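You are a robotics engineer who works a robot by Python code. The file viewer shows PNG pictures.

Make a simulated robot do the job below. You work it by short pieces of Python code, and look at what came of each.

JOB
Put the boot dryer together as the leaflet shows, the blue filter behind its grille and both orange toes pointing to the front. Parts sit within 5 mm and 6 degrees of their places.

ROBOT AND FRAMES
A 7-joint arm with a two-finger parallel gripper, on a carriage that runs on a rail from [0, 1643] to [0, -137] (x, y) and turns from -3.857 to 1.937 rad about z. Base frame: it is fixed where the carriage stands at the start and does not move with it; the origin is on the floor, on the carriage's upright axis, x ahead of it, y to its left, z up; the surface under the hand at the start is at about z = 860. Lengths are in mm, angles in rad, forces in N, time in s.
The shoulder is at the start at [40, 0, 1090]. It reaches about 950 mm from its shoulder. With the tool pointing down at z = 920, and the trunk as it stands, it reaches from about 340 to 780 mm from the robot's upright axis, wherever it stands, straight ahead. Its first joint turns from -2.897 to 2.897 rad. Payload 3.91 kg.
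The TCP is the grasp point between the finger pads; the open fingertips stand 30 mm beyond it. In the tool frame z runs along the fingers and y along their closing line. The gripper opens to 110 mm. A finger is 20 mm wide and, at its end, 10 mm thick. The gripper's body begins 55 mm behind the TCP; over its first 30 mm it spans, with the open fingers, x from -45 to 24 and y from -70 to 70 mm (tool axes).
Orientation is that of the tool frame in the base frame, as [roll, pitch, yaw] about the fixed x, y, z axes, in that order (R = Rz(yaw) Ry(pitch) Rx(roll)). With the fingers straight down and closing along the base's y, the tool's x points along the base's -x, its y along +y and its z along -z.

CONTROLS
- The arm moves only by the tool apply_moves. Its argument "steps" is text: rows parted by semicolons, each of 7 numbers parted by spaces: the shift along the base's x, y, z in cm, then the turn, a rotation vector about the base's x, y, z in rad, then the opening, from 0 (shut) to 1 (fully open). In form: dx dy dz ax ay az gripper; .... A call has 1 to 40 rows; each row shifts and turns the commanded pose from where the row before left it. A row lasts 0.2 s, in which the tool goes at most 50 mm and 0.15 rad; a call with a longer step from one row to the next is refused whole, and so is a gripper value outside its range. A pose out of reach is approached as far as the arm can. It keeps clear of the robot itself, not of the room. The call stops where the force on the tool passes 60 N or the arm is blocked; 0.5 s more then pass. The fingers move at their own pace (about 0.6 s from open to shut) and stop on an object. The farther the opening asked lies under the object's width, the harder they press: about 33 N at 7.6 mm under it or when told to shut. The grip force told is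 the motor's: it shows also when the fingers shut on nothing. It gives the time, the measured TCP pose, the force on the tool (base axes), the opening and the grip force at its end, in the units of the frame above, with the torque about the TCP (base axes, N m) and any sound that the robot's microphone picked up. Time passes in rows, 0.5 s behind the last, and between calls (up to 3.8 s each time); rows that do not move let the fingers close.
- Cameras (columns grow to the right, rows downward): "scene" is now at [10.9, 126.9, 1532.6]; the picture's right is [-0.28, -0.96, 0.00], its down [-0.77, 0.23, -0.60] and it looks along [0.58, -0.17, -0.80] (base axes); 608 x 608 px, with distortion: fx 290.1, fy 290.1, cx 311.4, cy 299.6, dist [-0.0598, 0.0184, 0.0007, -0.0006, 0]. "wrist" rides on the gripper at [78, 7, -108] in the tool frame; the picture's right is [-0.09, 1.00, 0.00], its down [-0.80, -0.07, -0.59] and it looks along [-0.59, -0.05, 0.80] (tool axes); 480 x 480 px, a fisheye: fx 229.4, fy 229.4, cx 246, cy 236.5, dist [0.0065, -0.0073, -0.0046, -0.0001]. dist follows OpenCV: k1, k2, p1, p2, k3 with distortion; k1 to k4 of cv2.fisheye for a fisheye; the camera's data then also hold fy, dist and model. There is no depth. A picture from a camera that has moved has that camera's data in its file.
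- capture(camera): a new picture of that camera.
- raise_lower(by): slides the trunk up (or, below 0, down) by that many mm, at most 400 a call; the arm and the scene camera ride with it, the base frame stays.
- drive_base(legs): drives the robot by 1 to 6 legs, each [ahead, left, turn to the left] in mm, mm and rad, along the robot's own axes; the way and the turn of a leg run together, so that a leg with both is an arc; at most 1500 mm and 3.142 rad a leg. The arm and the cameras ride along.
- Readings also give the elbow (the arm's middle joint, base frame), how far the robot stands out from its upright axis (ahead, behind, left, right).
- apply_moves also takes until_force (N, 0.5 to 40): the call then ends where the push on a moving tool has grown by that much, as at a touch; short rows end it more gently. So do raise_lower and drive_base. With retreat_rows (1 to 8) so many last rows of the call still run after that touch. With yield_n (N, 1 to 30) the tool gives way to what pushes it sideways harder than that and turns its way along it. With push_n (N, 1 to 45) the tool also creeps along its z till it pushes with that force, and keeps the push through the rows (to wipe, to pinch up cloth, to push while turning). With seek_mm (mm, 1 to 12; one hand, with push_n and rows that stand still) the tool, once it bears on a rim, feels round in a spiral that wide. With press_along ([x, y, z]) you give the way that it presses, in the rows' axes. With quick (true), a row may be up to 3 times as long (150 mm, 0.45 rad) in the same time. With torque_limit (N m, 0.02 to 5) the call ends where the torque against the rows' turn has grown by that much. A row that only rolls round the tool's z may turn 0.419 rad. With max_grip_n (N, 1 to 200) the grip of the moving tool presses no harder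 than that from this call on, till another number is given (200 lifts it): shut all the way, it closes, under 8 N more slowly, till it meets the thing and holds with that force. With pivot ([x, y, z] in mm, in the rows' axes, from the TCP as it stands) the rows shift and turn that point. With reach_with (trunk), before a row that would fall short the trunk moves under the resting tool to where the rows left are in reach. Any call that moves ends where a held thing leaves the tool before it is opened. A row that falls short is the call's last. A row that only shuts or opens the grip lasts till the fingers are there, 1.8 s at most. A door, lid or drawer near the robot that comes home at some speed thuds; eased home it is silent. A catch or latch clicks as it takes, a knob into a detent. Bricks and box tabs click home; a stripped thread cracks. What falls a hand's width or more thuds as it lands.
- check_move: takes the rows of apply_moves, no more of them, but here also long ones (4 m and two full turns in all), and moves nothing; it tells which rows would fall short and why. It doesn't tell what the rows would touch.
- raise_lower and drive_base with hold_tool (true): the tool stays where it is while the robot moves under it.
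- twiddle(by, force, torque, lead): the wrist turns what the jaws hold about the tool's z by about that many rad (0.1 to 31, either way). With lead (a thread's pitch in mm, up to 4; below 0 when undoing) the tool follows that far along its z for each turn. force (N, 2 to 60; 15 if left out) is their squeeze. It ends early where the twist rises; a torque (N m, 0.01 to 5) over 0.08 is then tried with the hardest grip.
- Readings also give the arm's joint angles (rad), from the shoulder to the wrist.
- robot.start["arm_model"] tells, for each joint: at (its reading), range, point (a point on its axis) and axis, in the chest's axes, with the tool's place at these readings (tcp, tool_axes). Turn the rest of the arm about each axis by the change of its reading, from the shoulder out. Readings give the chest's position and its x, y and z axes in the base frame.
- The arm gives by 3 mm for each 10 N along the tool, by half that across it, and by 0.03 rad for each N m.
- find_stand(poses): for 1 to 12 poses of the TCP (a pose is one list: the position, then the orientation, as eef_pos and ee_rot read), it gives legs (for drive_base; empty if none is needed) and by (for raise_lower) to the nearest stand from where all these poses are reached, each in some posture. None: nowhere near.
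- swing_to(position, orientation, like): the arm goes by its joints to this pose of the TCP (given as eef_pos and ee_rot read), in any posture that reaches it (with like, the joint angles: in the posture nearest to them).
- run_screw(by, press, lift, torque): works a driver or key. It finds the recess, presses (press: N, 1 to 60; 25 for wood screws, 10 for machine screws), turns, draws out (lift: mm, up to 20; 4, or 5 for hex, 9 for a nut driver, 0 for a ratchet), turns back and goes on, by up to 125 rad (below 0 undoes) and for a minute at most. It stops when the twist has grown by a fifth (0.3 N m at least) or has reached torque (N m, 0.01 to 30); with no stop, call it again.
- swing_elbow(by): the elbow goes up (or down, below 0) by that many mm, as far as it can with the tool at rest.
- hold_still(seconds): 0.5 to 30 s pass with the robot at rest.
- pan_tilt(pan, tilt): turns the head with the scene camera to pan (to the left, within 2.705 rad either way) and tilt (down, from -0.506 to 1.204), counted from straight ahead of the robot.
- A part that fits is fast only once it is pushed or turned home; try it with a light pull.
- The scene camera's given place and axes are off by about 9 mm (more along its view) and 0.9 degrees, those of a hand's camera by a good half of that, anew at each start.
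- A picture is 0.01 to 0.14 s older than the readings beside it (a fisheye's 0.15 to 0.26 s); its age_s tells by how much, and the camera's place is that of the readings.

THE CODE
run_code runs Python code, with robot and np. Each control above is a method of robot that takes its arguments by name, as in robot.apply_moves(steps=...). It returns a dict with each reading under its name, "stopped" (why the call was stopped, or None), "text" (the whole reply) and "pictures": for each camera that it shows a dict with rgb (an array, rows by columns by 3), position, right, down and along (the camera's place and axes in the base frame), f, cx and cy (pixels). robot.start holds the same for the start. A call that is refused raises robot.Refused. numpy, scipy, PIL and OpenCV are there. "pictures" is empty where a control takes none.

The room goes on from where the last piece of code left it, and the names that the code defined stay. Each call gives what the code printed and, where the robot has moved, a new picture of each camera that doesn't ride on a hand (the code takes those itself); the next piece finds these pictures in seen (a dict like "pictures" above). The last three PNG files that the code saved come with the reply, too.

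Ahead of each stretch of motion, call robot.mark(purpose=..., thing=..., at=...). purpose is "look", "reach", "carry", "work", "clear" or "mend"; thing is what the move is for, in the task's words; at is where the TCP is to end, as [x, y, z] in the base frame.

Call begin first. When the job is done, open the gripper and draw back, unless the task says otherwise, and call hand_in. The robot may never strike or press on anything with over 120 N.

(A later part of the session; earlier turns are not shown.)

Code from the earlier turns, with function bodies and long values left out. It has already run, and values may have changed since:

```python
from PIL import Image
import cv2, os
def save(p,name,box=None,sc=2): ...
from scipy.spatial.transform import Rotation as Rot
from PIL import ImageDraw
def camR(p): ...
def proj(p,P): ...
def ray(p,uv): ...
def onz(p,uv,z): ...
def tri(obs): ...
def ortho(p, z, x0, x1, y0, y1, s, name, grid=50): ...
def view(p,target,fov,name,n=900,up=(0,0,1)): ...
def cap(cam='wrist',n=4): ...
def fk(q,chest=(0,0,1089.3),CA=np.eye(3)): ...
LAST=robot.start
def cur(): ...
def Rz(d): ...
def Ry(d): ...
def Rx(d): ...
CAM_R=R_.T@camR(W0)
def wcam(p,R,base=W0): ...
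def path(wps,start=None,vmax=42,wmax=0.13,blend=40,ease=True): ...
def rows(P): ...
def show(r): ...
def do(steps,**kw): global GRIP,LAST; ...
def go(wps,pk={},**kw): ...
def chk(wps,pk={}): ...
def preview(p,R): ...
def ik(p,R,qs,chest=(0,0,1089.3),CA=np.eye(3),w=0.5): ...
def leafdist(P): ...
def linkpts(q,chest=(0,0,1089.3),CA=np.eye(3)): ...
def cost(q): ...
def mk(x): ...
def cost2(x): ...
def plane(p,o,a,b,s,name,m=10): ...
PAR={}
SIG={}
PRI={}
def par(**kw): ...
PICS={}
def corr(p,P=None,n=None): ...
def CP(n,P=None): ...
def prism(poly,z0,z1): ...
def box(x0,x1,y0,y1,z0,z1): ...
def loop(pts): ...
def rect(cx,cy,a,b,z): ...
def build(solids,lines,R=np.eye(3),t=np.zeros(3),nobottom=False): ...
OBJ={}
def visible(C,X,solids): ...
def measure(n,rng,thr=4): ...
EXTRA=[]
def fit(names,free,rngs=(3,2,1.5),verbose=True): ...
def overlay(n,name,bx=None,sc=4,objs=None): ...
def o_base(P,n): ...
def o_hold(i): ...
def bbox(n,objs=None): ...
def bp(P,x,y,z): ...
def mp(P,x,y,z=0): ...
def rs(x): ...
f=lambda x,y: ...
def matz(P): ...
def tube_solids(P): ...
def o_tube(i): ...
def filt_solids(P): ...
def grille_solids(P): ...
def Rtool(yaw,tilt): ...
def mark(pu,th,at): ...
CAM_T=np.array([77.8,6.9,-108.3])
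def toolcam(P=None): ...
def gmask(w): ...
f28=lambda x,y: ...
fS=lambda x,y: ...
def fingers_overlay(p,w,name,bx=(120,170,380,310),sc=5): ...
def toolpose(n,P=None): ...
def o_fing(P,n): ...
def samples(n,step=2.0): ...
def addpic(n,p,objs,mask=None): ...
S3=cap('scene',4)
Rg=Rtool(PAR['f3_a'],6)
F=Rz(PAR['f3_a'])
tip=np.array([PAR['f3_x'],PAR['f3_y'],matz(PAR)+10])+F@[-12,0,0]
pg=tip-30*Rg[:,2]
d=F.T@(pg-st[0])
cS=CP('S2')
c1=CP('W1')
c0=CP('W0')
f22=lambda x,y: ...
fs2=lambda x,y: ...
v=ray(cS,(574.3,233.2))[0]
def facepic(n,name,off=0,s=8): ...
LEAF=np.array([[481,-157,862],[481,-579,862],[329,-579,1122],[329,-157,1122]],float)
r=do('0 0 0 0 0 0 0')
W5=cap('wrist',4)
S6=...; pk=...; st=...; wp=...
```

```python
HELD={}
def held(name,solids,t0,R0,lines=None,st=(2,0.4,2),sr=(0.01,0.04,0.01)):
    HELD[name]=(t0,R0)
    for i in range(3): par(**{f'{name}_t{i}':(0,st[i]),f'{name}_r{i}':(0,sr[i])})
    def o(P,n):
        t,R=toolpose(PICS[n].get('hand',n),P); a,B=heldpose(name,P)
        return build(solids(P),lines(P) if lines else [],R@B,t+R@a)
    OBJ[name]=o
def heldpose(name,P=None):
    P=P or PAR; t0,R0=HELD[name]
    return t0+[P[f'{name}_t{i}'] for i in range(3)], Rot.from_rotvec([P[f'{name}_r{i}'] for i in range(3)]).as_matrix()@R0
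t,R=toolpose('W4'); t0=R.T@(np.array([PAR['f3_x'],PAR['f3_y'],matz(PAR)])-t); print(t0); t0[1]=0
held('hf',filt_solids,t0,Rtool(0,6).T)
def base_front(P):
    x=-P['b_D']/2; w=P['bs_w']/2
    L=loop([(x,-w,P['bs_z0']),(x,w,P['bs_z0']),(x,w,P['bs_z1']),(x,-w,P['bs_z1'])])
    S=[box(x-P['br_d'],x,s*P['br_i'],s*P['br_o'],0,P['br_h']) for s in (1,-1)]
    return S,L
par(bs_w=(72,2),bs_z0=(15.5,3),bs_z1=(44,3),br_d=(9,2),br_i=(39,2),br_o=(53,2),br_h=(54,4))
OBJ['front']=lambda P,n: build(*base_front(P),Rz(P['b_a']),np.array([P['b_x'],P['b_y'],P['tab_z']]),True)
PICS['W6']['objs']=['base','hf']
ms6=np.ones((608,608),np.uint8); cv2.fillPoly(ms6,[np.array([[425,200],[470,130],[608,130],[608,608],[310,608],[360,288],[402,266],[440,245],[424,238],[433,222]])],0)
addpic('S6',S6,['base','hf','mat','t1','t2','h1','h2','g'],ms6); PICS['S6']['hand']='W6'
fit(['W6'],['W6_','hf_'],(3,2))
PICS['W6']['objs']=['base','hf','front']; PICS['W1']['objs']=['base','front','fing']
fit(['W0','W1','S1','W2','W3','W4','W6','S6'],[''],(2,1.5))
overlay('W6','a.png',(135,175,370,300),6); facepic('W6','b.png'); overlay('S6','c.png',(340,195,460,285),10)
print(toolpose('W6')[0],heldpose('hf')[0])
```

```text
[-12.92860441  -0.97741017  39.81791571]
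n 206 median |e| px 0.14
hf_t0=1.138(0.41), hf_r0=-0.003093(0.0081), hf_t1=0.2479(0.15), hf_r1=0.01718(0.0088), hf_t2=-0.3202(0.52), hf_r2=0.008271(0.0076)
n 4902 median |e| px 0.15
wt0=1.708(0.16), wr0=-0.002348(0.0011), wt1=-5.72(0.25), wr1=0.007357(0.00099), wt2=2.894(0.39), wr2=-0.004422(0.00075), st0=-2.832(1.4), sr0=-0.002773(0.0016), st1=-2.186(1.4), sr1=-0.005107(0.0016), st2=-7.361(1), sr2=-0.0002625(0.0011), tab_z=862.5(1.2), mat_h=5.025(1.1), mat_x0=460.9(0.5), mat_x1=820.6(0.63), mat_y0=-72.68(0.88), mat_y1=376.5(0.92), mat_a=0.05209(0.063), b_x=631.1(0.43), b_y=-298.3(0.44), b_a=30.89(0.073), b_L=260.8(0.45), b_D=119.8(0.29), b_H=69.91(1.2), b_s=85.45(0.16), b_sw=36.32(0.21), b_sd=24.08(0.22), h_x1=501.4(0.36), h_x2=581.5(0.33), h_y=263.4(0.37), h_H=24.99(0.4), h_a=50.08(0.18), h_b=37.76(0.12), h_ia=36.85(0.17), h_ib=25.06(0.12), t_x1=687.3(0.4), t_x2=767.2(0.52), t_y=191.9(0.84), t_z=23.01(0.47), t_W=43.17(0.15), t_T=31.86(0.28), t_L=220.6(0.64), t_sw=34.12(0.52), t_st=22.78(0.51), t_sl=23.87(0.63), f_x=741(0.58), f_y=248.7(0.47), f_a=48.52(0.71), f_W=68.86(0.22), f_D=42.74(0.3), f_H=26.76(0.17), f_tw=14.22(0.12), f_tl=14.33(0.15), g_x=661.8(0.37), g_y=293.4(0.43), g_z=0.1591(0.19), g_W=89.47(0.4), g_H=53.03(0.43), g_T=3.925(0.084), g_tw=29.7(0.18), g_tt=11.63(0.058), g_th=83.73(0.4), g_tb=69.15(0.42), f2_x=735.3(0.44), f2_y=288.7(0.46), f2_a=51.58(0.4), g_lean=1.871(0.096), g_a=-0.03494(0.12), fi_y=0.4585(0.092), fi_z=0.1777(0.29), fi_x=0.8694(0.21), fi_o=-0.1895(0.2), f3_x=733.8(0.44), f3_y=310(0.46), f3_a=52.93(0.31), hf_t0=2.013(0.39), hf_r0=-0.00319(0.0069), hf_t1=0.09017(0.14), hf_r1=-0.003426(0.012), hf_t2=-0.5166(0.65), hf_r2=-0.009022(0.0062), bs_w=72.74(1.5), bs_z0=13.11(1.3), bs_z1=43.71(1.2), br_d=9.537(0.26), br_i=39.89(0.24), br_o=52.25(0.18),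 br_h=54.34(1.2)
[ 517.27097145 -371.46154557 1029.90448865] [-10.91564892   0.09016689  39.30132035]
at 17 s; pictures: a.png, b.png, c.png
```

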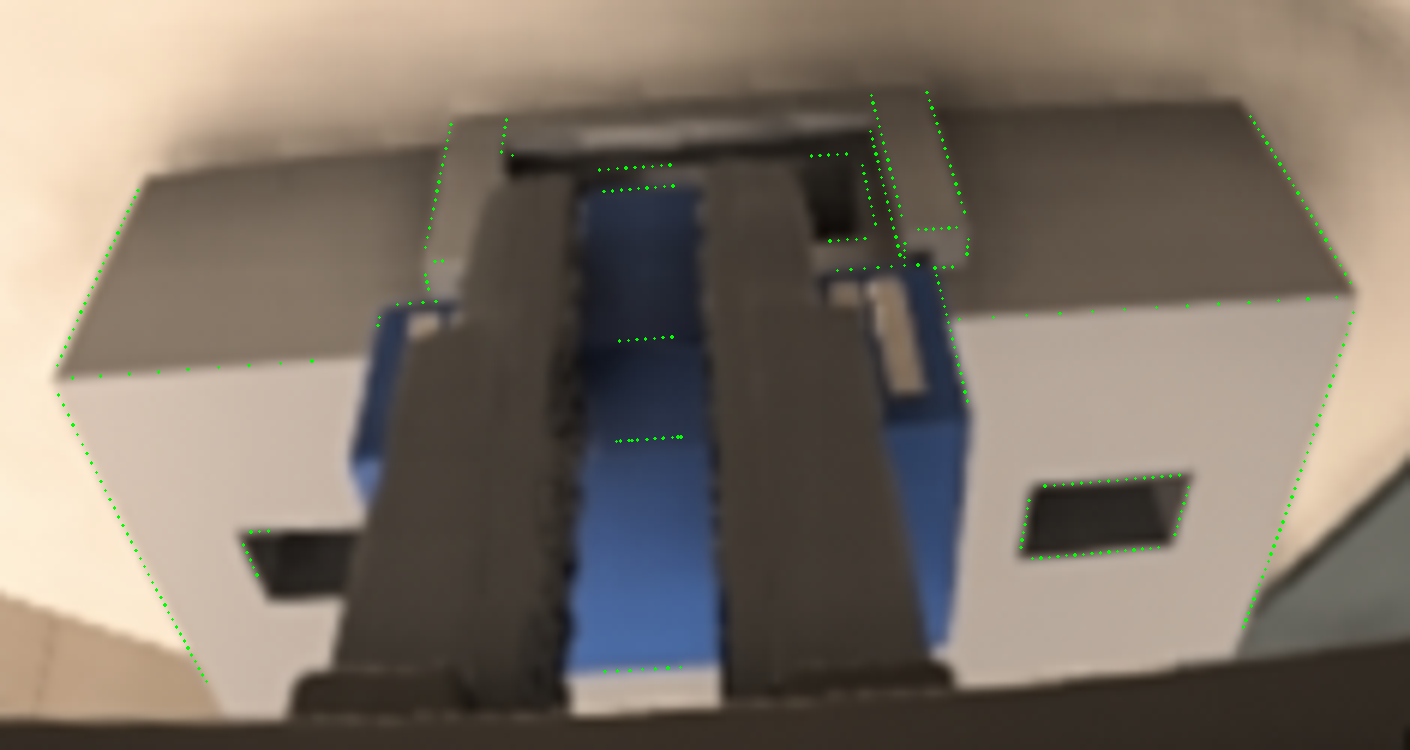

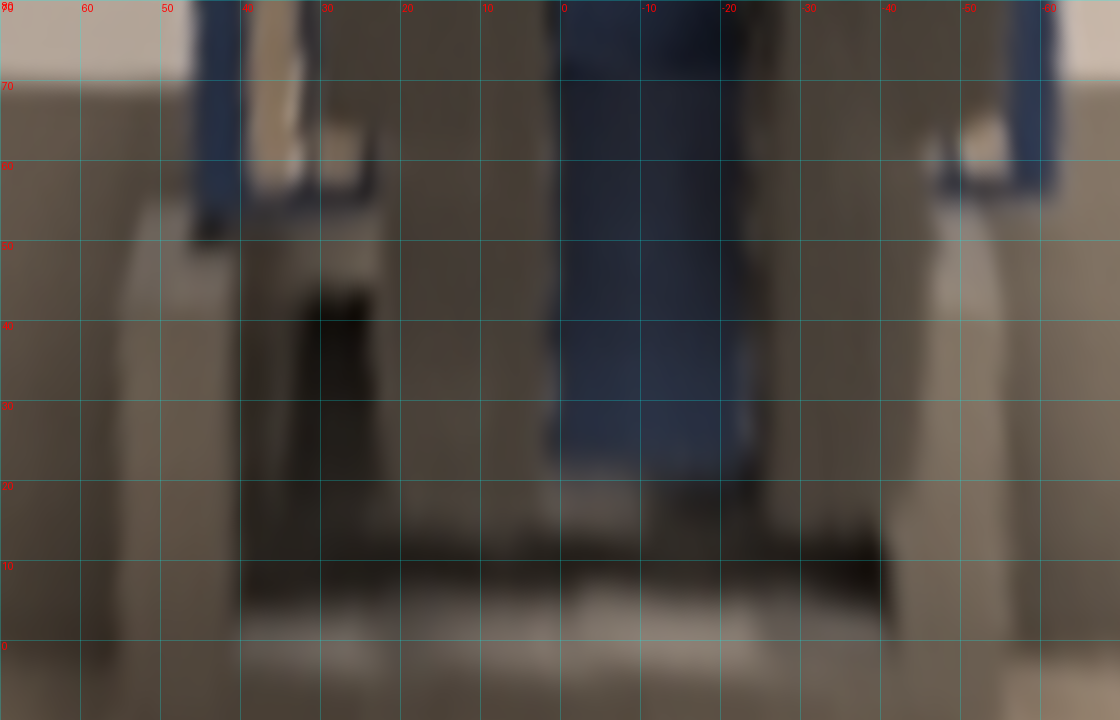

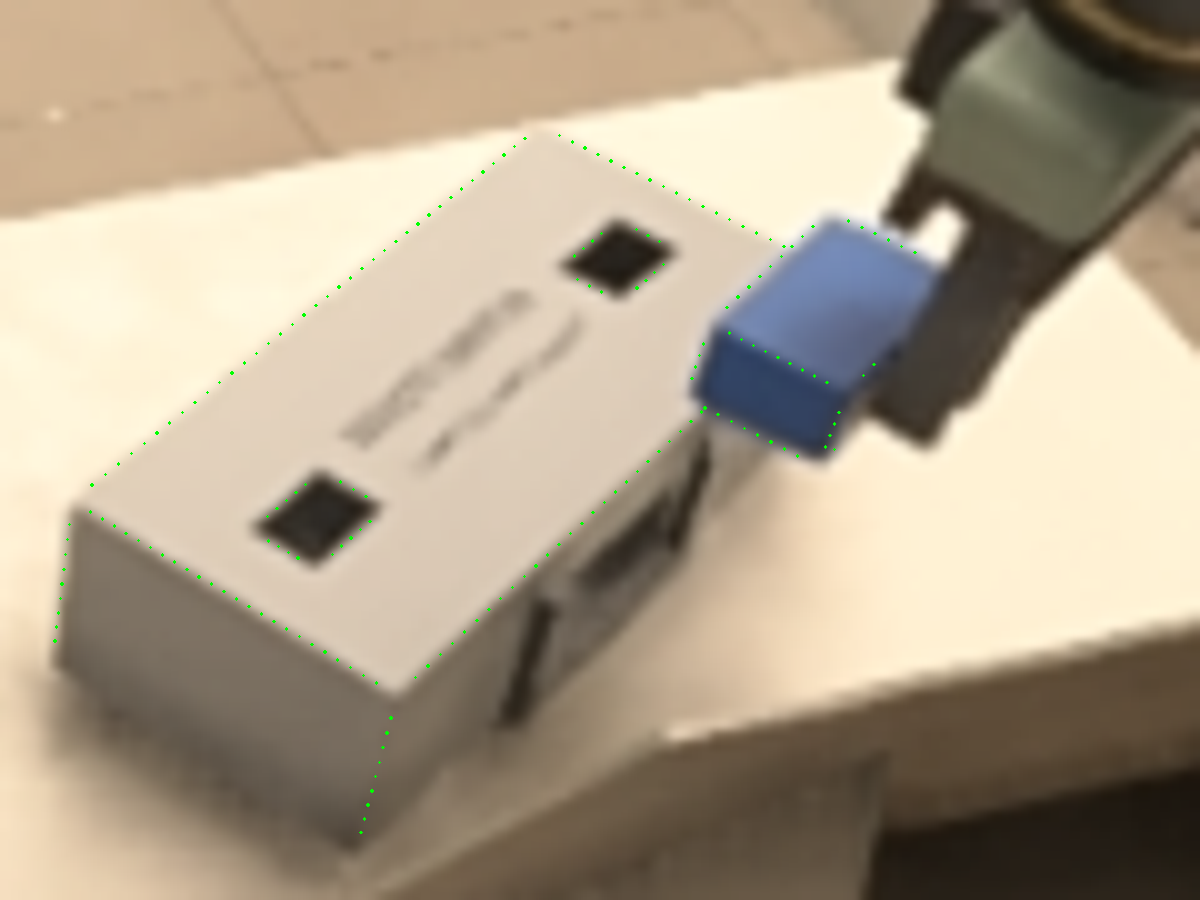

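```python
def handpts(p,R):
    V=np.r_[box(-45,24,-70,70,-85,-55)[0],box(-45,35,-80,80,-125,-80)[0],box(62,105,-10,25,-140,-98)[0]]
    return V@R.T+p
def chest():
    return np.array(LAST['chest position']),np.array(LAST['chest axes']).T
def clear(p,R,qs=None):
    qs=np.array(LAST['joint angles']) if qs is None else qs
    q,e=ik(p,R,qs,*chest(),w=2); print('q',q.round(2),'err %.1f'%e,'link axis-leaflet %.0f'%leafdist(linkpts(q,*chest())).min(),'hand-leaflet %.0f'%leafdist(handpts(p,R)).min()); return q
def tool_for(name,t_obj,R_obj):
    a,B=heldpose(name); R=R_obj@B.T; return t_obj-R@a,R
RB=Rz(PAR['b_a'])
for k in range(3): PAR[f'hf_r{k}']*=0.5
p,R=tool_for('hf',bp(PAR,-PAR['b_D']/2-14-43,0,29-13.2),RB); print(p); clear(p,R)
plane(CP('W6'),LEAF[2]+[0,200,0]+(LEAF[1]-LEAF[2])*0.2,np.array([0,130.,0]),(LEAF[1]-LEAF[2])*0.35,8,'a.png',m=0)
```

```text
[ 518.01695528 -365.92016502  916.28995752]
q [ 1.07  0.88  0.59  1.49 -0.46  0.87 -0.9 ] err 0.0 link axis-leaflet 102 hand-leaflet 7
at 17 s; pictures: a.png
```

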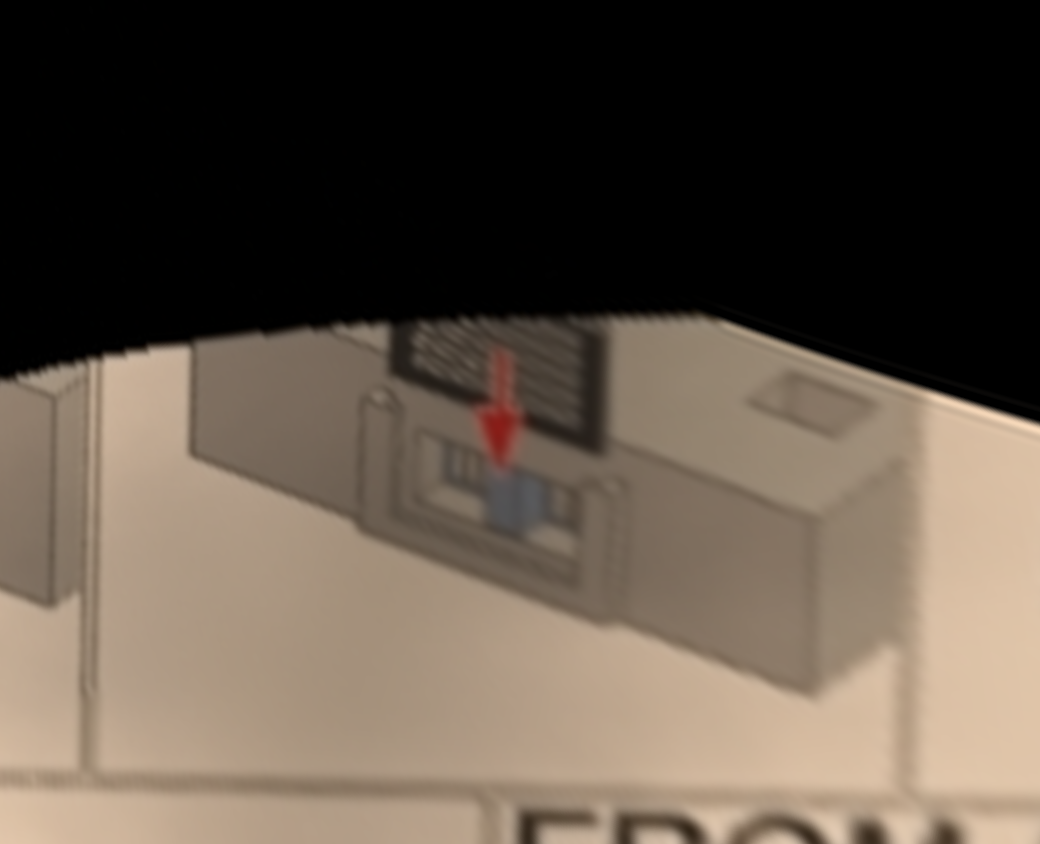

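```python
def drawboxes(c,boxes,bx,sc,name):
    im=Image.fromarray(c['rgb']).crop(bx); im=im.resize((int(im.width*sc),int(im.height*sc)),Image.BICUBIC); d=ImageDraw.Draw(im)
    for V,E in boxes:
        for i,j in E: d.line([tuple(x) for x in (proj(c,np.linspace(V[i],V[j],6))+.5-bx[:2])*sc],fill=(0,255,0))
    im.save(name)
V,E=box(-14,14,-14,14,-28,2); CAMBOX=(V@CAM_R.T+CAM_T,E)
HB=[box(-45,24,-70,70,-85,-55),box(-45,35,-72,72,-125,-80),CAMBOX]
t,R=toolpose('W6'); drawboxes(CP('S6'),[(V@R.T+t,E) for V,E in HB],(400,140,520,250),9,'a.png')
t,R=toolpose('W3'); drawboxes(corr(S3),[(V@R.T+t,E) for V,E in HB],(160,195,240,275),12,'b.png')
def handpts(p,R): return np.concatenate([V for V,E in HB])@R.T+p
for dd in (14,7):
    p,R=tool_for('hf',bp(PAR,-PAR['b_D']/2-dd-43,0,29-13.2),RB); print(leafdist(handpts(p,R)).reshape(3,8).min(1))
```

```text
[32.93560969 33.98488561 18.65895704]
[38.12135157 39.17062749 23.84469893]
at 17 s; pictures: a.png, b.png
```

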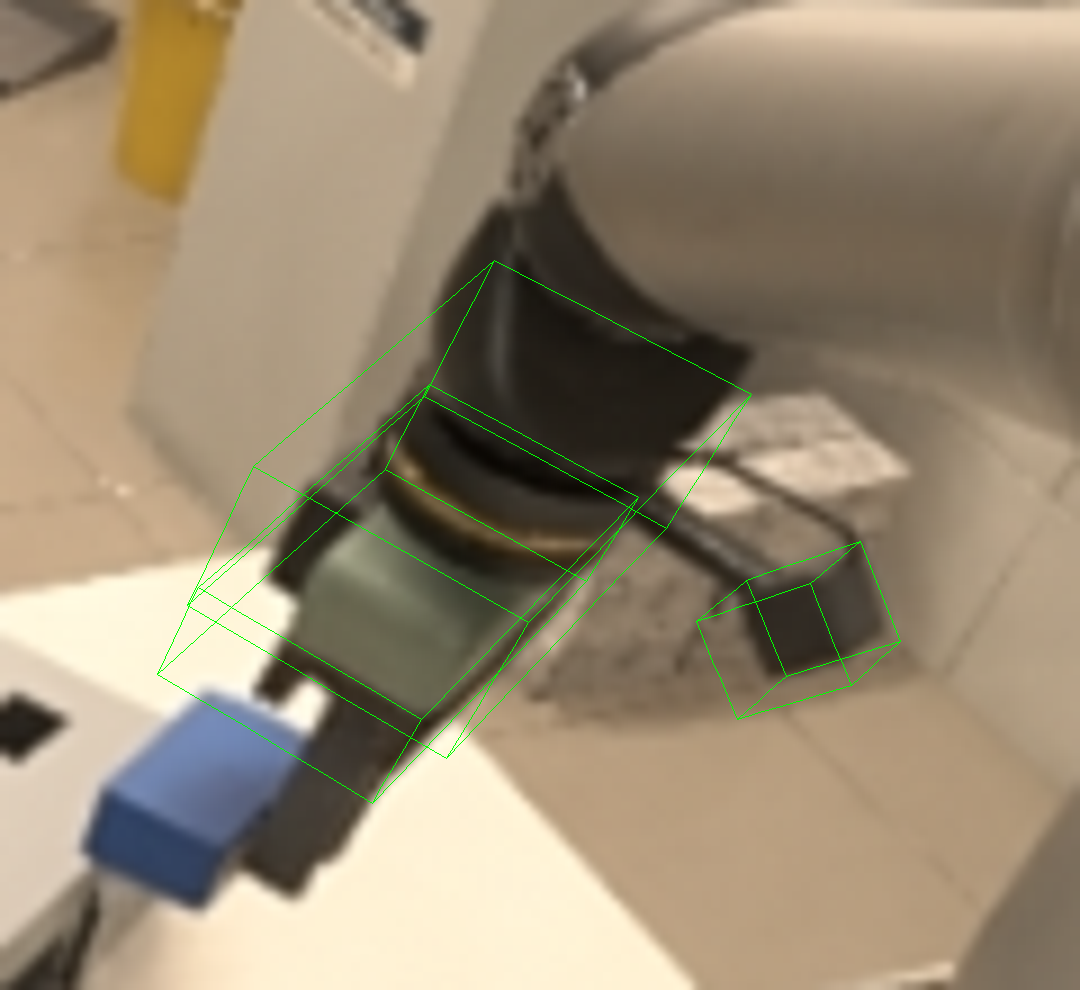

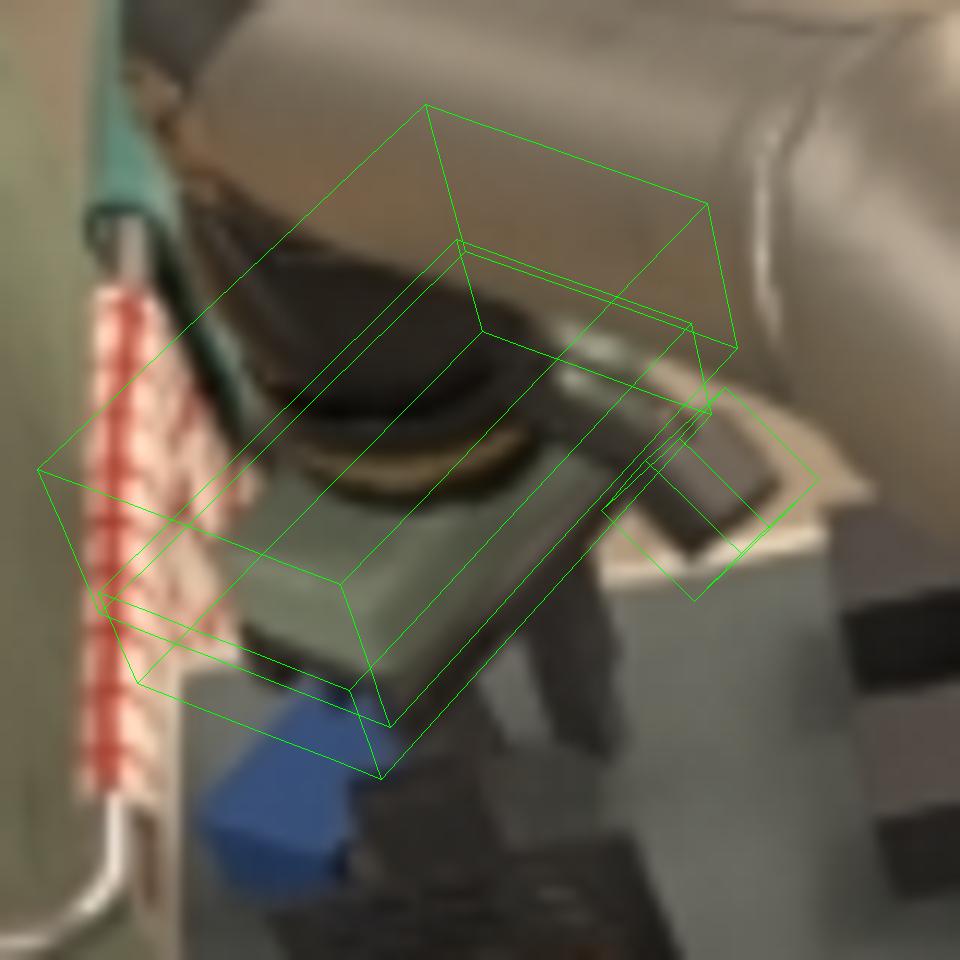

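```python
st=toolpose('W6')
p,R=tool_for('hf',bp(PAR,-PAR['b_D']/2-12-43,0,29-13.2+1.5),RB)
mark('carry','blue filter',p+RB@[55,0,0])
go([(p,R,0)],dict(start=st,vmax=22))
W7=cap('wrist',12); S7=cap('scene',4); addpic('W7',W7,['base','hf','front'],gmask(LAST['gripper_width']))
def loose(n,like=None):
    for i in range(3):
        SIG[f'{n}_t{i}']=1.8; SIG[f'{n}_r{i}']=0.002
        if like: PAR[f'{n}_t{i}']=PAR[f'{like}_t{i}']; PAR[f'{n}_r{i}']=PAR[f'{like}_r{i}']
loose('W7','W6')
fit(['W7'],['W7_'],(3,2))
for n in PICS:
    if n[0]=='W': loose(n)
fit(['W0','W1','S1','W2','W3','W4','W6','S6','W7'],[''],(1.5,))
def rel(name,n):
    t,R=toolpose(n); a,B=heldpose(name); RB=Rz(PAR['b_a'])
    return (RB.T@(t+R@a-bp(PAR,0,0,0))).round(2), Rot.from_matrix(RB.T@R@B).as_rotvec(degrees=True).round(2)
print(toolpose('W7')[0],rel('hf','W7'))
overlay('W7','a.png',(90,175,410,310),4.5); facepic('W7','b.png')
```

```text
{'stopped': None, 'time_s': 18.6, 'eef_pos': [517.9, -361.0, 914.7], 'ee_rot': [-3.138, 0.107, -2.611], 'ft_force': [-0.8, -0.1, 0.0], 'ft_torque': [-0.01, -0.02, -0.01], 'gripper_width': 12.8, 'finger_force': 33.0, 'joint angles': [1.054, 0.873, 0.578, 1.51, -0.449, 0.853, -0.899], 'elbow': [214.6, -260.7, 1308.8], 'chest position': [0.1, -0.1, 1089.0]}
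  TEXT: ["joints allow a turn about the tool's z of: [4.887, -2.443]"]
n 103 median |e| px 0.13

n 4996 median |e| px 0.14
wt0=1.788(0.21), wr0=-0.002091(0.0014), wt1=-5.737(0.29), wr1=0.007021(0.0013), wt2=3.376(0.44), wr2=-0.004146(0.00098), st0=-3.611(1.6), sr0=-0.003338(0.0017), st1=-2.363(1.6), sr1=-0.004881(0.0016), st2=-6.766(1.8), sr2=-0.0004447(0.0014), tab_z=861.7(1.4), mat_h=4.906(1.2), mat_x0=461.3(0.83), mat_x1=820.8(1), mat_y0=-72.22(1.2), mat_y1=377.1(1.4), mat_a=0.05333(0.083), b_x=631.6(0.84), b_y=-297.8(0.9), b_a=30.9(0.09), b_L=260.9(0.66), b_D=119.9(0.36), b_H=69.89(1.2), b_s=85.5(0.23), b_sw=36.38(0.21), b_sd=24.18(0.22), h_x1=501.8(0.77), h_x2=581.9(0.76), h_y=264(0.9), h_H=25.05(0.42), h_a=50.05(0.2), h_b=37.72(0.14), h_ia=36.81(0.19), h_ib=25.04(0.13), t_x1=687.6(0.79), t_x2=767.4(0.91), t_y=192.5(1.2), t_z=23.13(0.48), t_W=43.13(0.17), t_T=31.84(0.28), t_L=220.5(0.77), t_sw=34.04(0.53), t_st=22.87(0.52), t_sl=24.11(0.63), f_x=741.2(0.96), f_y=249.2(0.93), f_a=48.47(0.72), f_W=68.76(0.24), f_D=42.79(0.3), f_H=26.8(0.17), f_tw=14.2(0.12), f_tl=14.32(0.14), g_x=662.1(0.81), g_y=294(0.95), g_z=0.1578(0.19), g_W=89.47(0.43), g_H=53.18(0.46), g_T=3.917(0.085), g_tw=29.67(0.19), g_tt=11.62(0.062), g_th=83.72(0.42), g_tb=69.18(0.44), f2_x=735.5(0.88), f2_y=289.3(0.96), f2_a=51.51(0.4), g_lean=1.891(0.11), g_a=-0.05205(0.13), fi_y=0.356(0.099), fi_z=0.175(0.29), fi_x=0.8726(0.21), fi_o=-0.02861(0.2), f3_x=734.1(0.89), f3_y=310.5(0.98), f3_a=52.85(0.32), hf_t0=1.708(0.39), hf_r0=-0.001844(0.0066), hf_t1=0.06289(0.11), hf_r1=-0.002567(0.0098), hf_t2=-0.1745(0.66), hf_r2=-0.009478(0.0058), bs_w=72.74(1.5), bs_z0=12.91(1.4), bs_z1=43.57(1.2), br_d=9.503(0.27), br_i=39.91(0.25), br_o=52.31(0.2), br_h=54.26(1.2)
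[ 518.59341094 -363.92646796  916.43182617] (array([-115.52,    1.07,   16.47]), array([-0.14, -0.26, -0.04]))
at 19 s; pictures: scene, a.png, b.png
```

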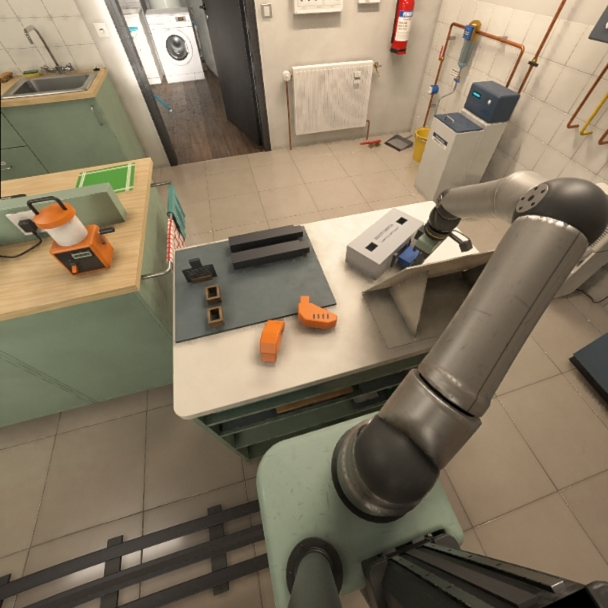

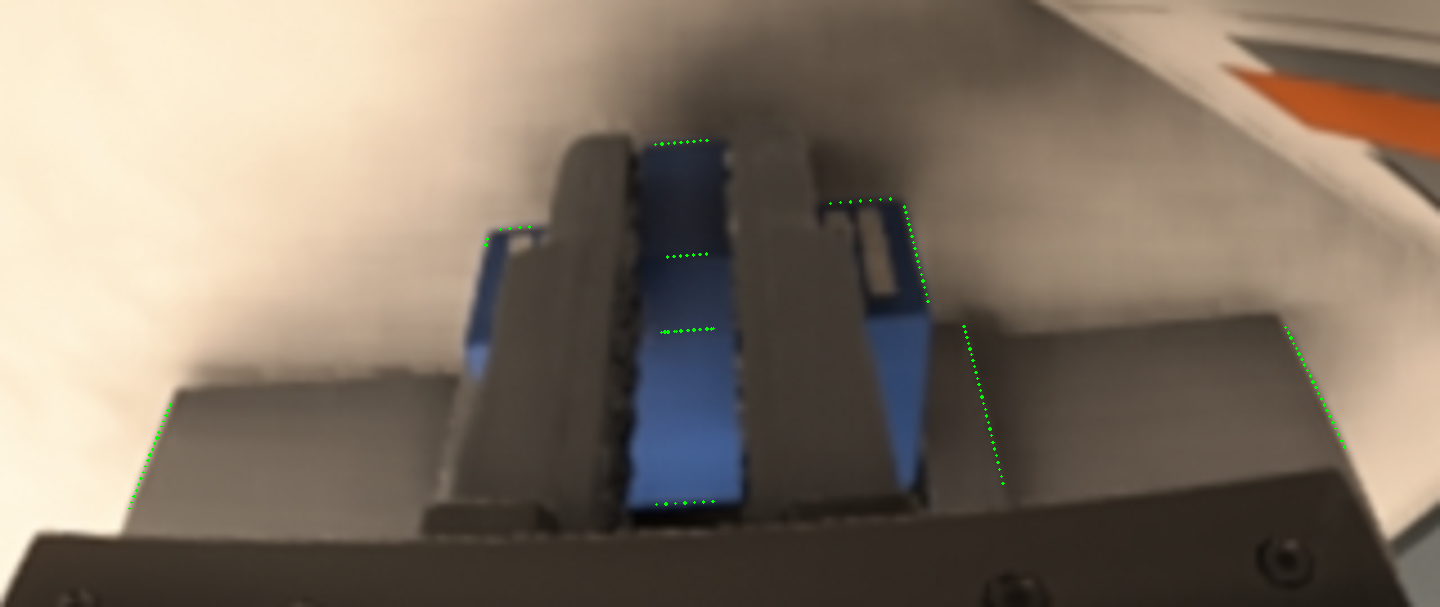

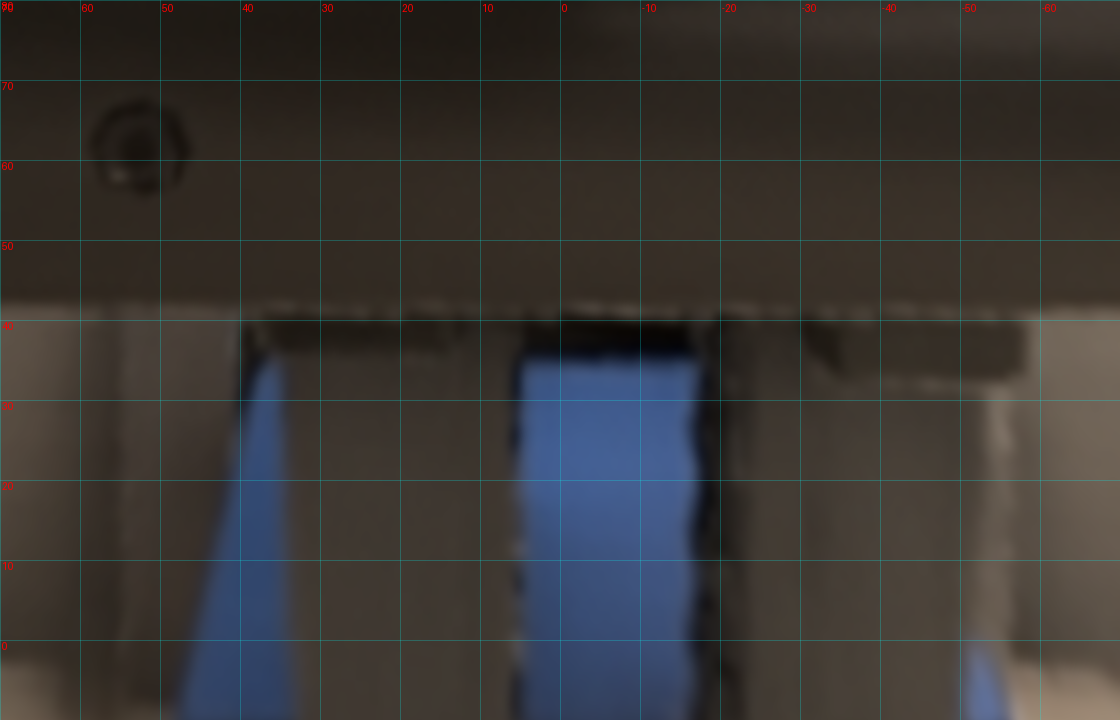

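```python
def o_base(P,n):
    L,D,H=P['b_L']/2,P['b_D']/2,P['b_H']
    ln=rect(0,P['b_s'],P['b_sd'],P['b_sw'],H)+rect(0,-P['b_s'],P['b_sd'],P['b_sw'],H)+[((-D,58,0),(-D,L,0)),((-D,-58,0),(-D,-L,0)),((-D,L,0),(D,L,0))]
    return build([box(-D,D,-L,L,0,H)],ln,Rz(P['b_a']),np.array([P['b_x'],P['b_y'],P['tab_z']]),True)
OBJ['base']=o_base
for k,d in dict(tab_z=-2,mat_h=2,b_H=2,bs_z0=2,bs_z1=2,br_h=2).items(): PAR[k]+=d; PRI[k]=PAR[k]
SIG['mat_h']=3; EXTRA[:]=[]
fit(['W0','W1','S1','W2','W3','W4','W6','S6','W7'],[''],(1.5,1.5))
print(rel('hf','W6'),rel('hf','W7'))
facepic('W6','a.png'); im=np.array(Image.open('a.png')); Image.fromarray((255*np.clip(im/160.,0,1)**0.6).astype(np.uint8)).save('a.png')
```

```text
n 5178 median |e| px 0.13
wt0=1.774(0.2), wr0=-0.00245(0.0014), wt1=-5.723(0.29), wr1=0.007056(0.0013), wt2=3.157(0.44), wr2=-0.004065(0.00096), st0=-3.363(1.6), sr0=-0.003108(0.0017), st1=-2.641(1.6), sr1=-0.005223(0.0016), st2=-6.737(1.8), sr2=-0.0001059(0.0014), tab_z=859.4(1), mat_h=8.415(0.86), mat_x0=461.2(0.82), mat_x1=820.4(1), mat_y0=-71.83(1.2), mat_y1=376.8(1.4), mat_a=0.03901(0.082), b_x=631.5(0.83), b_y=-297.7(0.9), b_a=30.9(0.087), b_L=260.7(0.65), b_D=119.9(0.36), b_H=72.82(0.45), b_s=85.43(0.23), b_sw=36.37(0.22), b_sd=24.18(0.22), h_x1=501.8(0.77), h_x2=581.8(0.76), h_y=263.8(0.89), h_H=24.83(0.42), h_a=50(0.2), h_b=37.69(0.14), h_ia=36.76(0.18), h_ib=25.02(0.13), t_x1=687.4(0.79), t_x2=767.2(0.92), t_y=192.5(1.2), t_z=22.9(0.49), t_W=43.09(0.17), t_T=31.84(0.28), t_L=220.2(0.77), t_sw=34.07(0.53), t_st=22.81(0.52), t_sl=24.13(0.62), f_x=741(0.96), f_y=249(0.93), f_a=48.51(0.72), f_W=68.69(0.24), f_D=42.77(0.29), f_H=26.73(0.17), f_tw=14.18(0.12), f_tl=14.3(0.14), g_x=662(0.81), g_y=293.8(0.95), g_z=0.1604(0.19), g_W=89.41(0.43), g_H=52.98(0.46), g_T=3.918(0.085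), g_tw=29.69(0.19), g_tt=11.61(0.062), g_th=83.48(0.43), g_tb=68.97(0.44), f2_x=735.2(0.89), f2_y=289(0.96), f2_a=51.52(0.39), g_lean=1.89(0.11), g_a=-0.05218(0.13), fi_y=0.3923(0.099), fi_z=0.2285(0.29), fi_x=0.8586(0.21), fi_o=-0.05216(0.2), f3_x=733.8(0.89), f3_y=310.2(0.98), f3_a=52.8(0.32), hf_t0=2.006(0.4), hf_r0=-0.001165(0.0066), hf_t1=0.03943(0.12), hf_r1=-0.0001806(0.0094), hf_t2=-0.7604(0.67), hf_r2=-0.008794(0.0058), bs_w=72.66(1.5), bs_z0=15.74(0.77), bs_z1=46.56(0.54), br_d=9.49(0.27), br_i=39.93(0.25), br_o=52.24(0.2), br_h=57.24(0.57)
(array([-120.71,   -4.  ,  132.58]), array([0.17, 0.05, 0.93])) (array([-115.63,    0.98,   19.54]), array([-0.19, -0.13, -0.06]))
at 19 s; pictures: a.png
```

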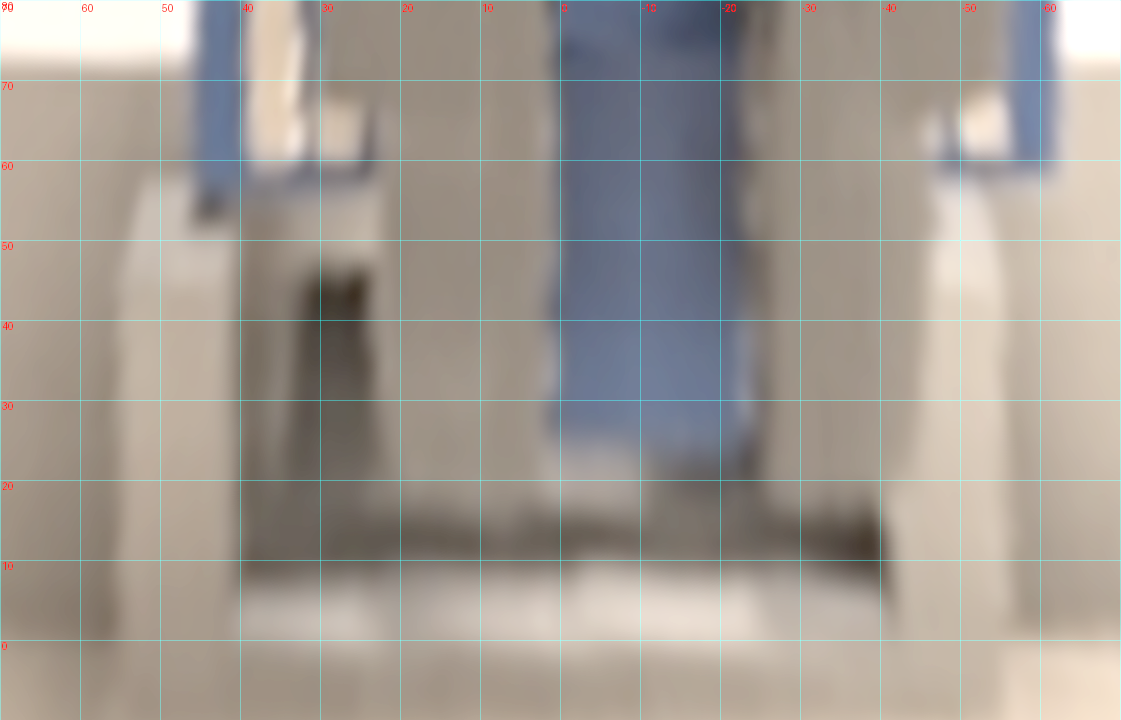

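```python
RB=Rz(PAR['b_a']); st=toolpose('W7'); p=st[0]
mark('carry','blue filter',p+RB@[54.5,-1,-1.6])
r=go([(p+RB@[6,-1,-1.6],),(p+RB@[54.5,-1,-1.6],)],dict(start=st,vmax=5,blend=1,ease=False),until_force=4)
W8=cap('wrist',8); addpic('W8',W8,['base','hf','front'],gmask(LAST['gripper_width'])); loose('W8','W7')
fit(['W8'],['W8_'],(3,2)); print(rel('hf','W8'))
overlay('W8','a.png',(60,130,440,310),3.8)
```

```text
{'stopped': "stopped in row 4: the force on the tool changed by as much as was asked; the commanded pose now lies on the row's line, as far along as the tool got", 'time_s': 20.0, 'eef_pos': [527.7, -357.2, 915.0], 'ee_rot': [-3.138, 0.107, -2.611], 'ft_force': [-0.5, -1.3, -1.6], 'ft_torque': [-0.03, 0.05, 0.03], 'gripper_width': 12.8, 'finger_force': 32.7, 'joint angles': [1.03, 0.883, 0.572, 1.487, -0.449, 0.862, -0.887], 'elbow': [218.0, -258.3, 1306.3], 'chest position': [0.1, -0.1, 1088.9]}
  TEXT: ["joints allow a turn about the tool's z of: [4.887, -2.443]", "stopped in row 4: the force on the tool changed by as much as was asked; the commanded pose now lies on the row's line, as far along as the tool got"]
n 186 median |e| px 0.12

(array([-104.87,   -0.26,   16.3 ]), array([-0.21, -0.08, -0.01]))
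at 20 s; pictures: scene, a.png
```

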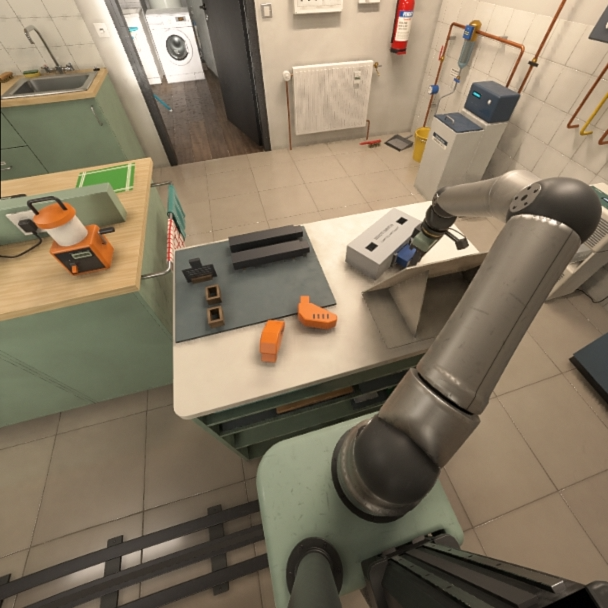

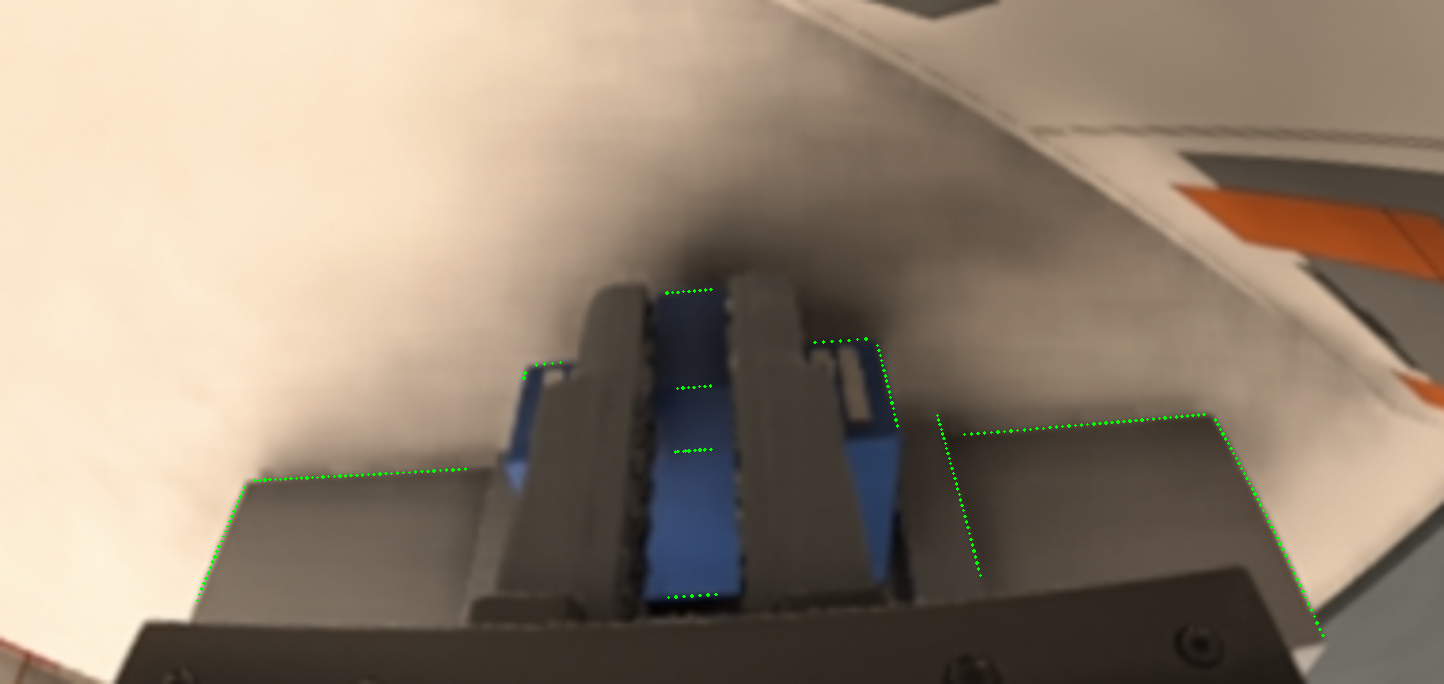

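```python
W8=cap('wrist',20); PICS['W8']['p']=W8
facepic('W8','a.png'); im=np.array(Image.open('a.png')); Image.fromarray((255*np.clip(im/160.,0,1)**0.6).astype(np.uint8)).save('a.png')
save((255*np.clip(W8['rgb']/160.,0,1)**0.6).astype(np.uint8),'b.png',(215,265,315,305),13)
S8=cap('scene',6); ms8=ms6.copy(); cv2.fillPoly(ms8,[np.array([[392,255],[412,228],[440,195],[470,240],[405,275]])],0)
for n,S in (('S7',S7),('S8',S8)):
    addpic(n,S,['base'],ms8); old={k:PAR[k] for k in ('b_x','b_y','b_a')}
    for i in range(3): PAR[f'{n}_t{i}']=0
    PICS[n]['p']=dict(S6,rgb=S['rgb'])
    fit([n],['b_x','b_y','b_a'],(1.5,1.5)); PAR.update(old)
```

```text
n 128 median |e| px 0.11
b_x=631.6(0.32), b_y=-297.4(0.34), b_a=31.03(0.19)
n 129 median |e| px 0.13
b_x=631.7(0.32), b_y=-297.6(0.34), b_a=31.02(0.19)
at 20 s; pictures: a.png, b.png
```

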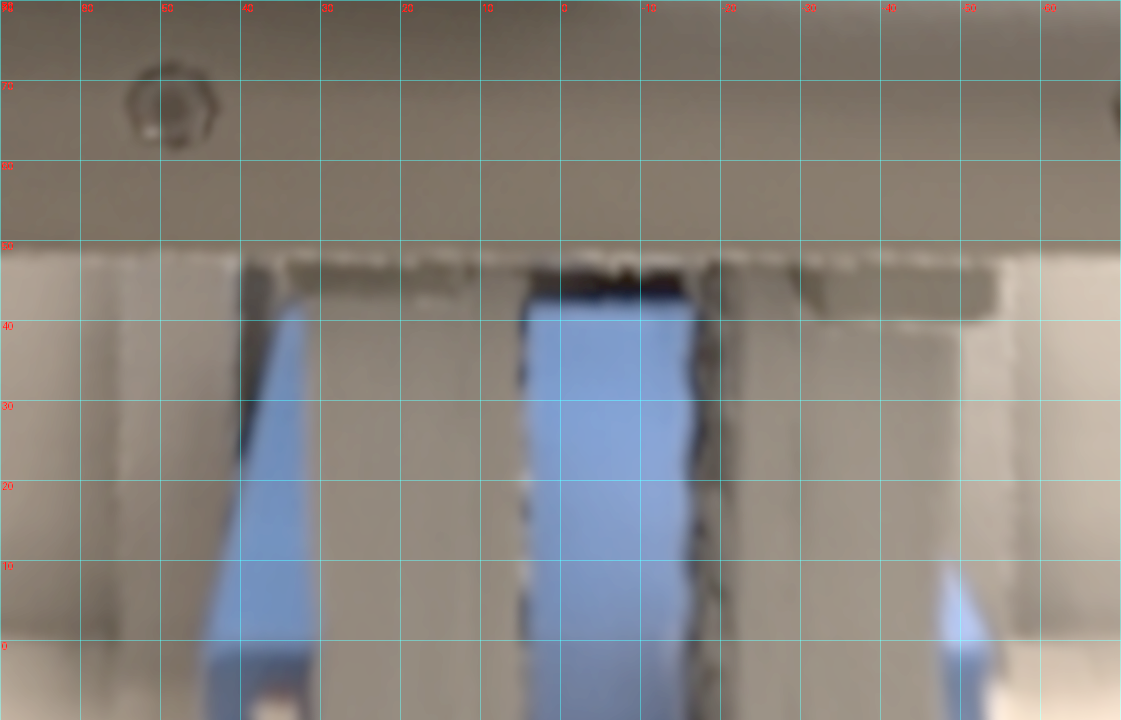

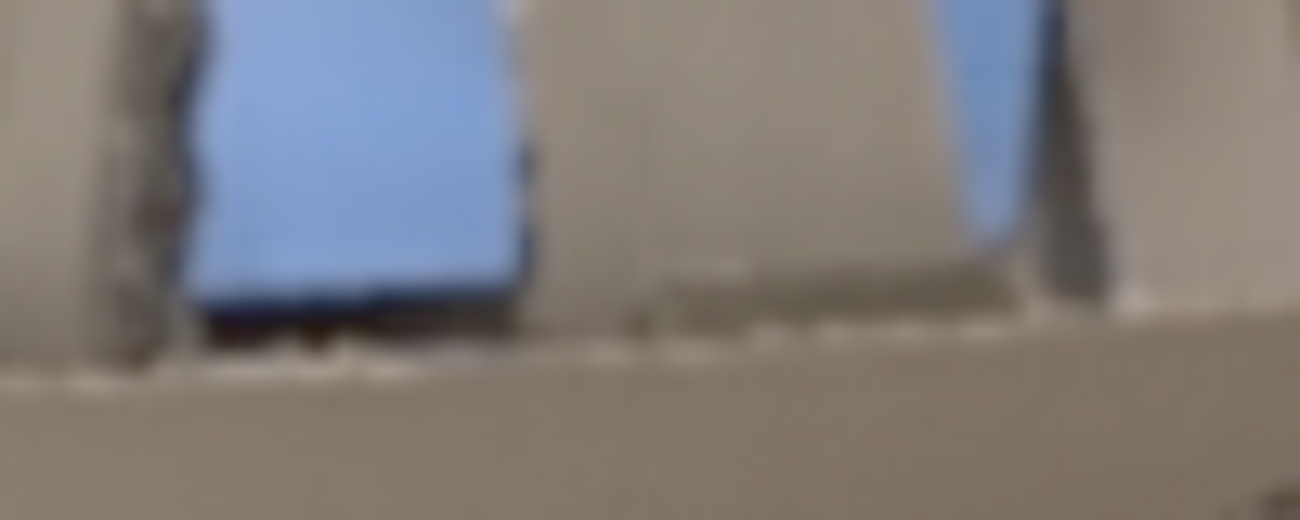

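```python
st=toolpose('W8'); p=st[0]
mark('carry','blue filter',p+RB@[43.5,0,2.7])
r=go([(p+RB@[-0.8,0,2.7],),(p+RB@[43.5,0,2.7],)],dict(start=st,vmax=2.9,blend=0.01,ease=False),until_force=4)
W9=cap('wrist',12); addpic('W9',W9,['base','hf','front'],gmask(LAST['gripper_width'])); loose('W9','W7')
fit(['W9'],['W9_'],(3,2)); print(rel('hf','W9'))
overlay('W9','a.png',(60,130,440,310),3.8)
def bright(name,top=160.): im=np.array(Image.open(name)); Image.fromarray((255*np.clip(im/top,0,1)**0.6).astype(np.uint8)).save(name)
facepic('W9','b.png'); bright('b.png')
```

```text
{'stopped': None, 'time_s': 23.7, 'eef_pos': [564.8, -334.5, 916.5], 'ee_rot': [-3.139, 0.107, -2.611], 'ft_force': [-0.8, 1.6, -0.7], 'ft_torque': [0.06, 0.07, 0.06], 'gripper_width': 12.8, 'finger_force': 32.9, 'joint angles': [0.944, 0.915, 0.565, 1.407, -0.443, 0.901, -0.841], 'elbow': [243.9, -247.2, 1294.8], 'chest position': [0.1, 0.1, 1089.0]}
  TEXT: ["joints allow a turn about the tool's z of: [4.712, -2.443]"]
n 237 median |e| px 0.62

(array([-61.77,   1.17,  21.14]), array([-0.04, -0.06,  0.41]))
at 24 s; pictures: scene, a.png, b.png
```

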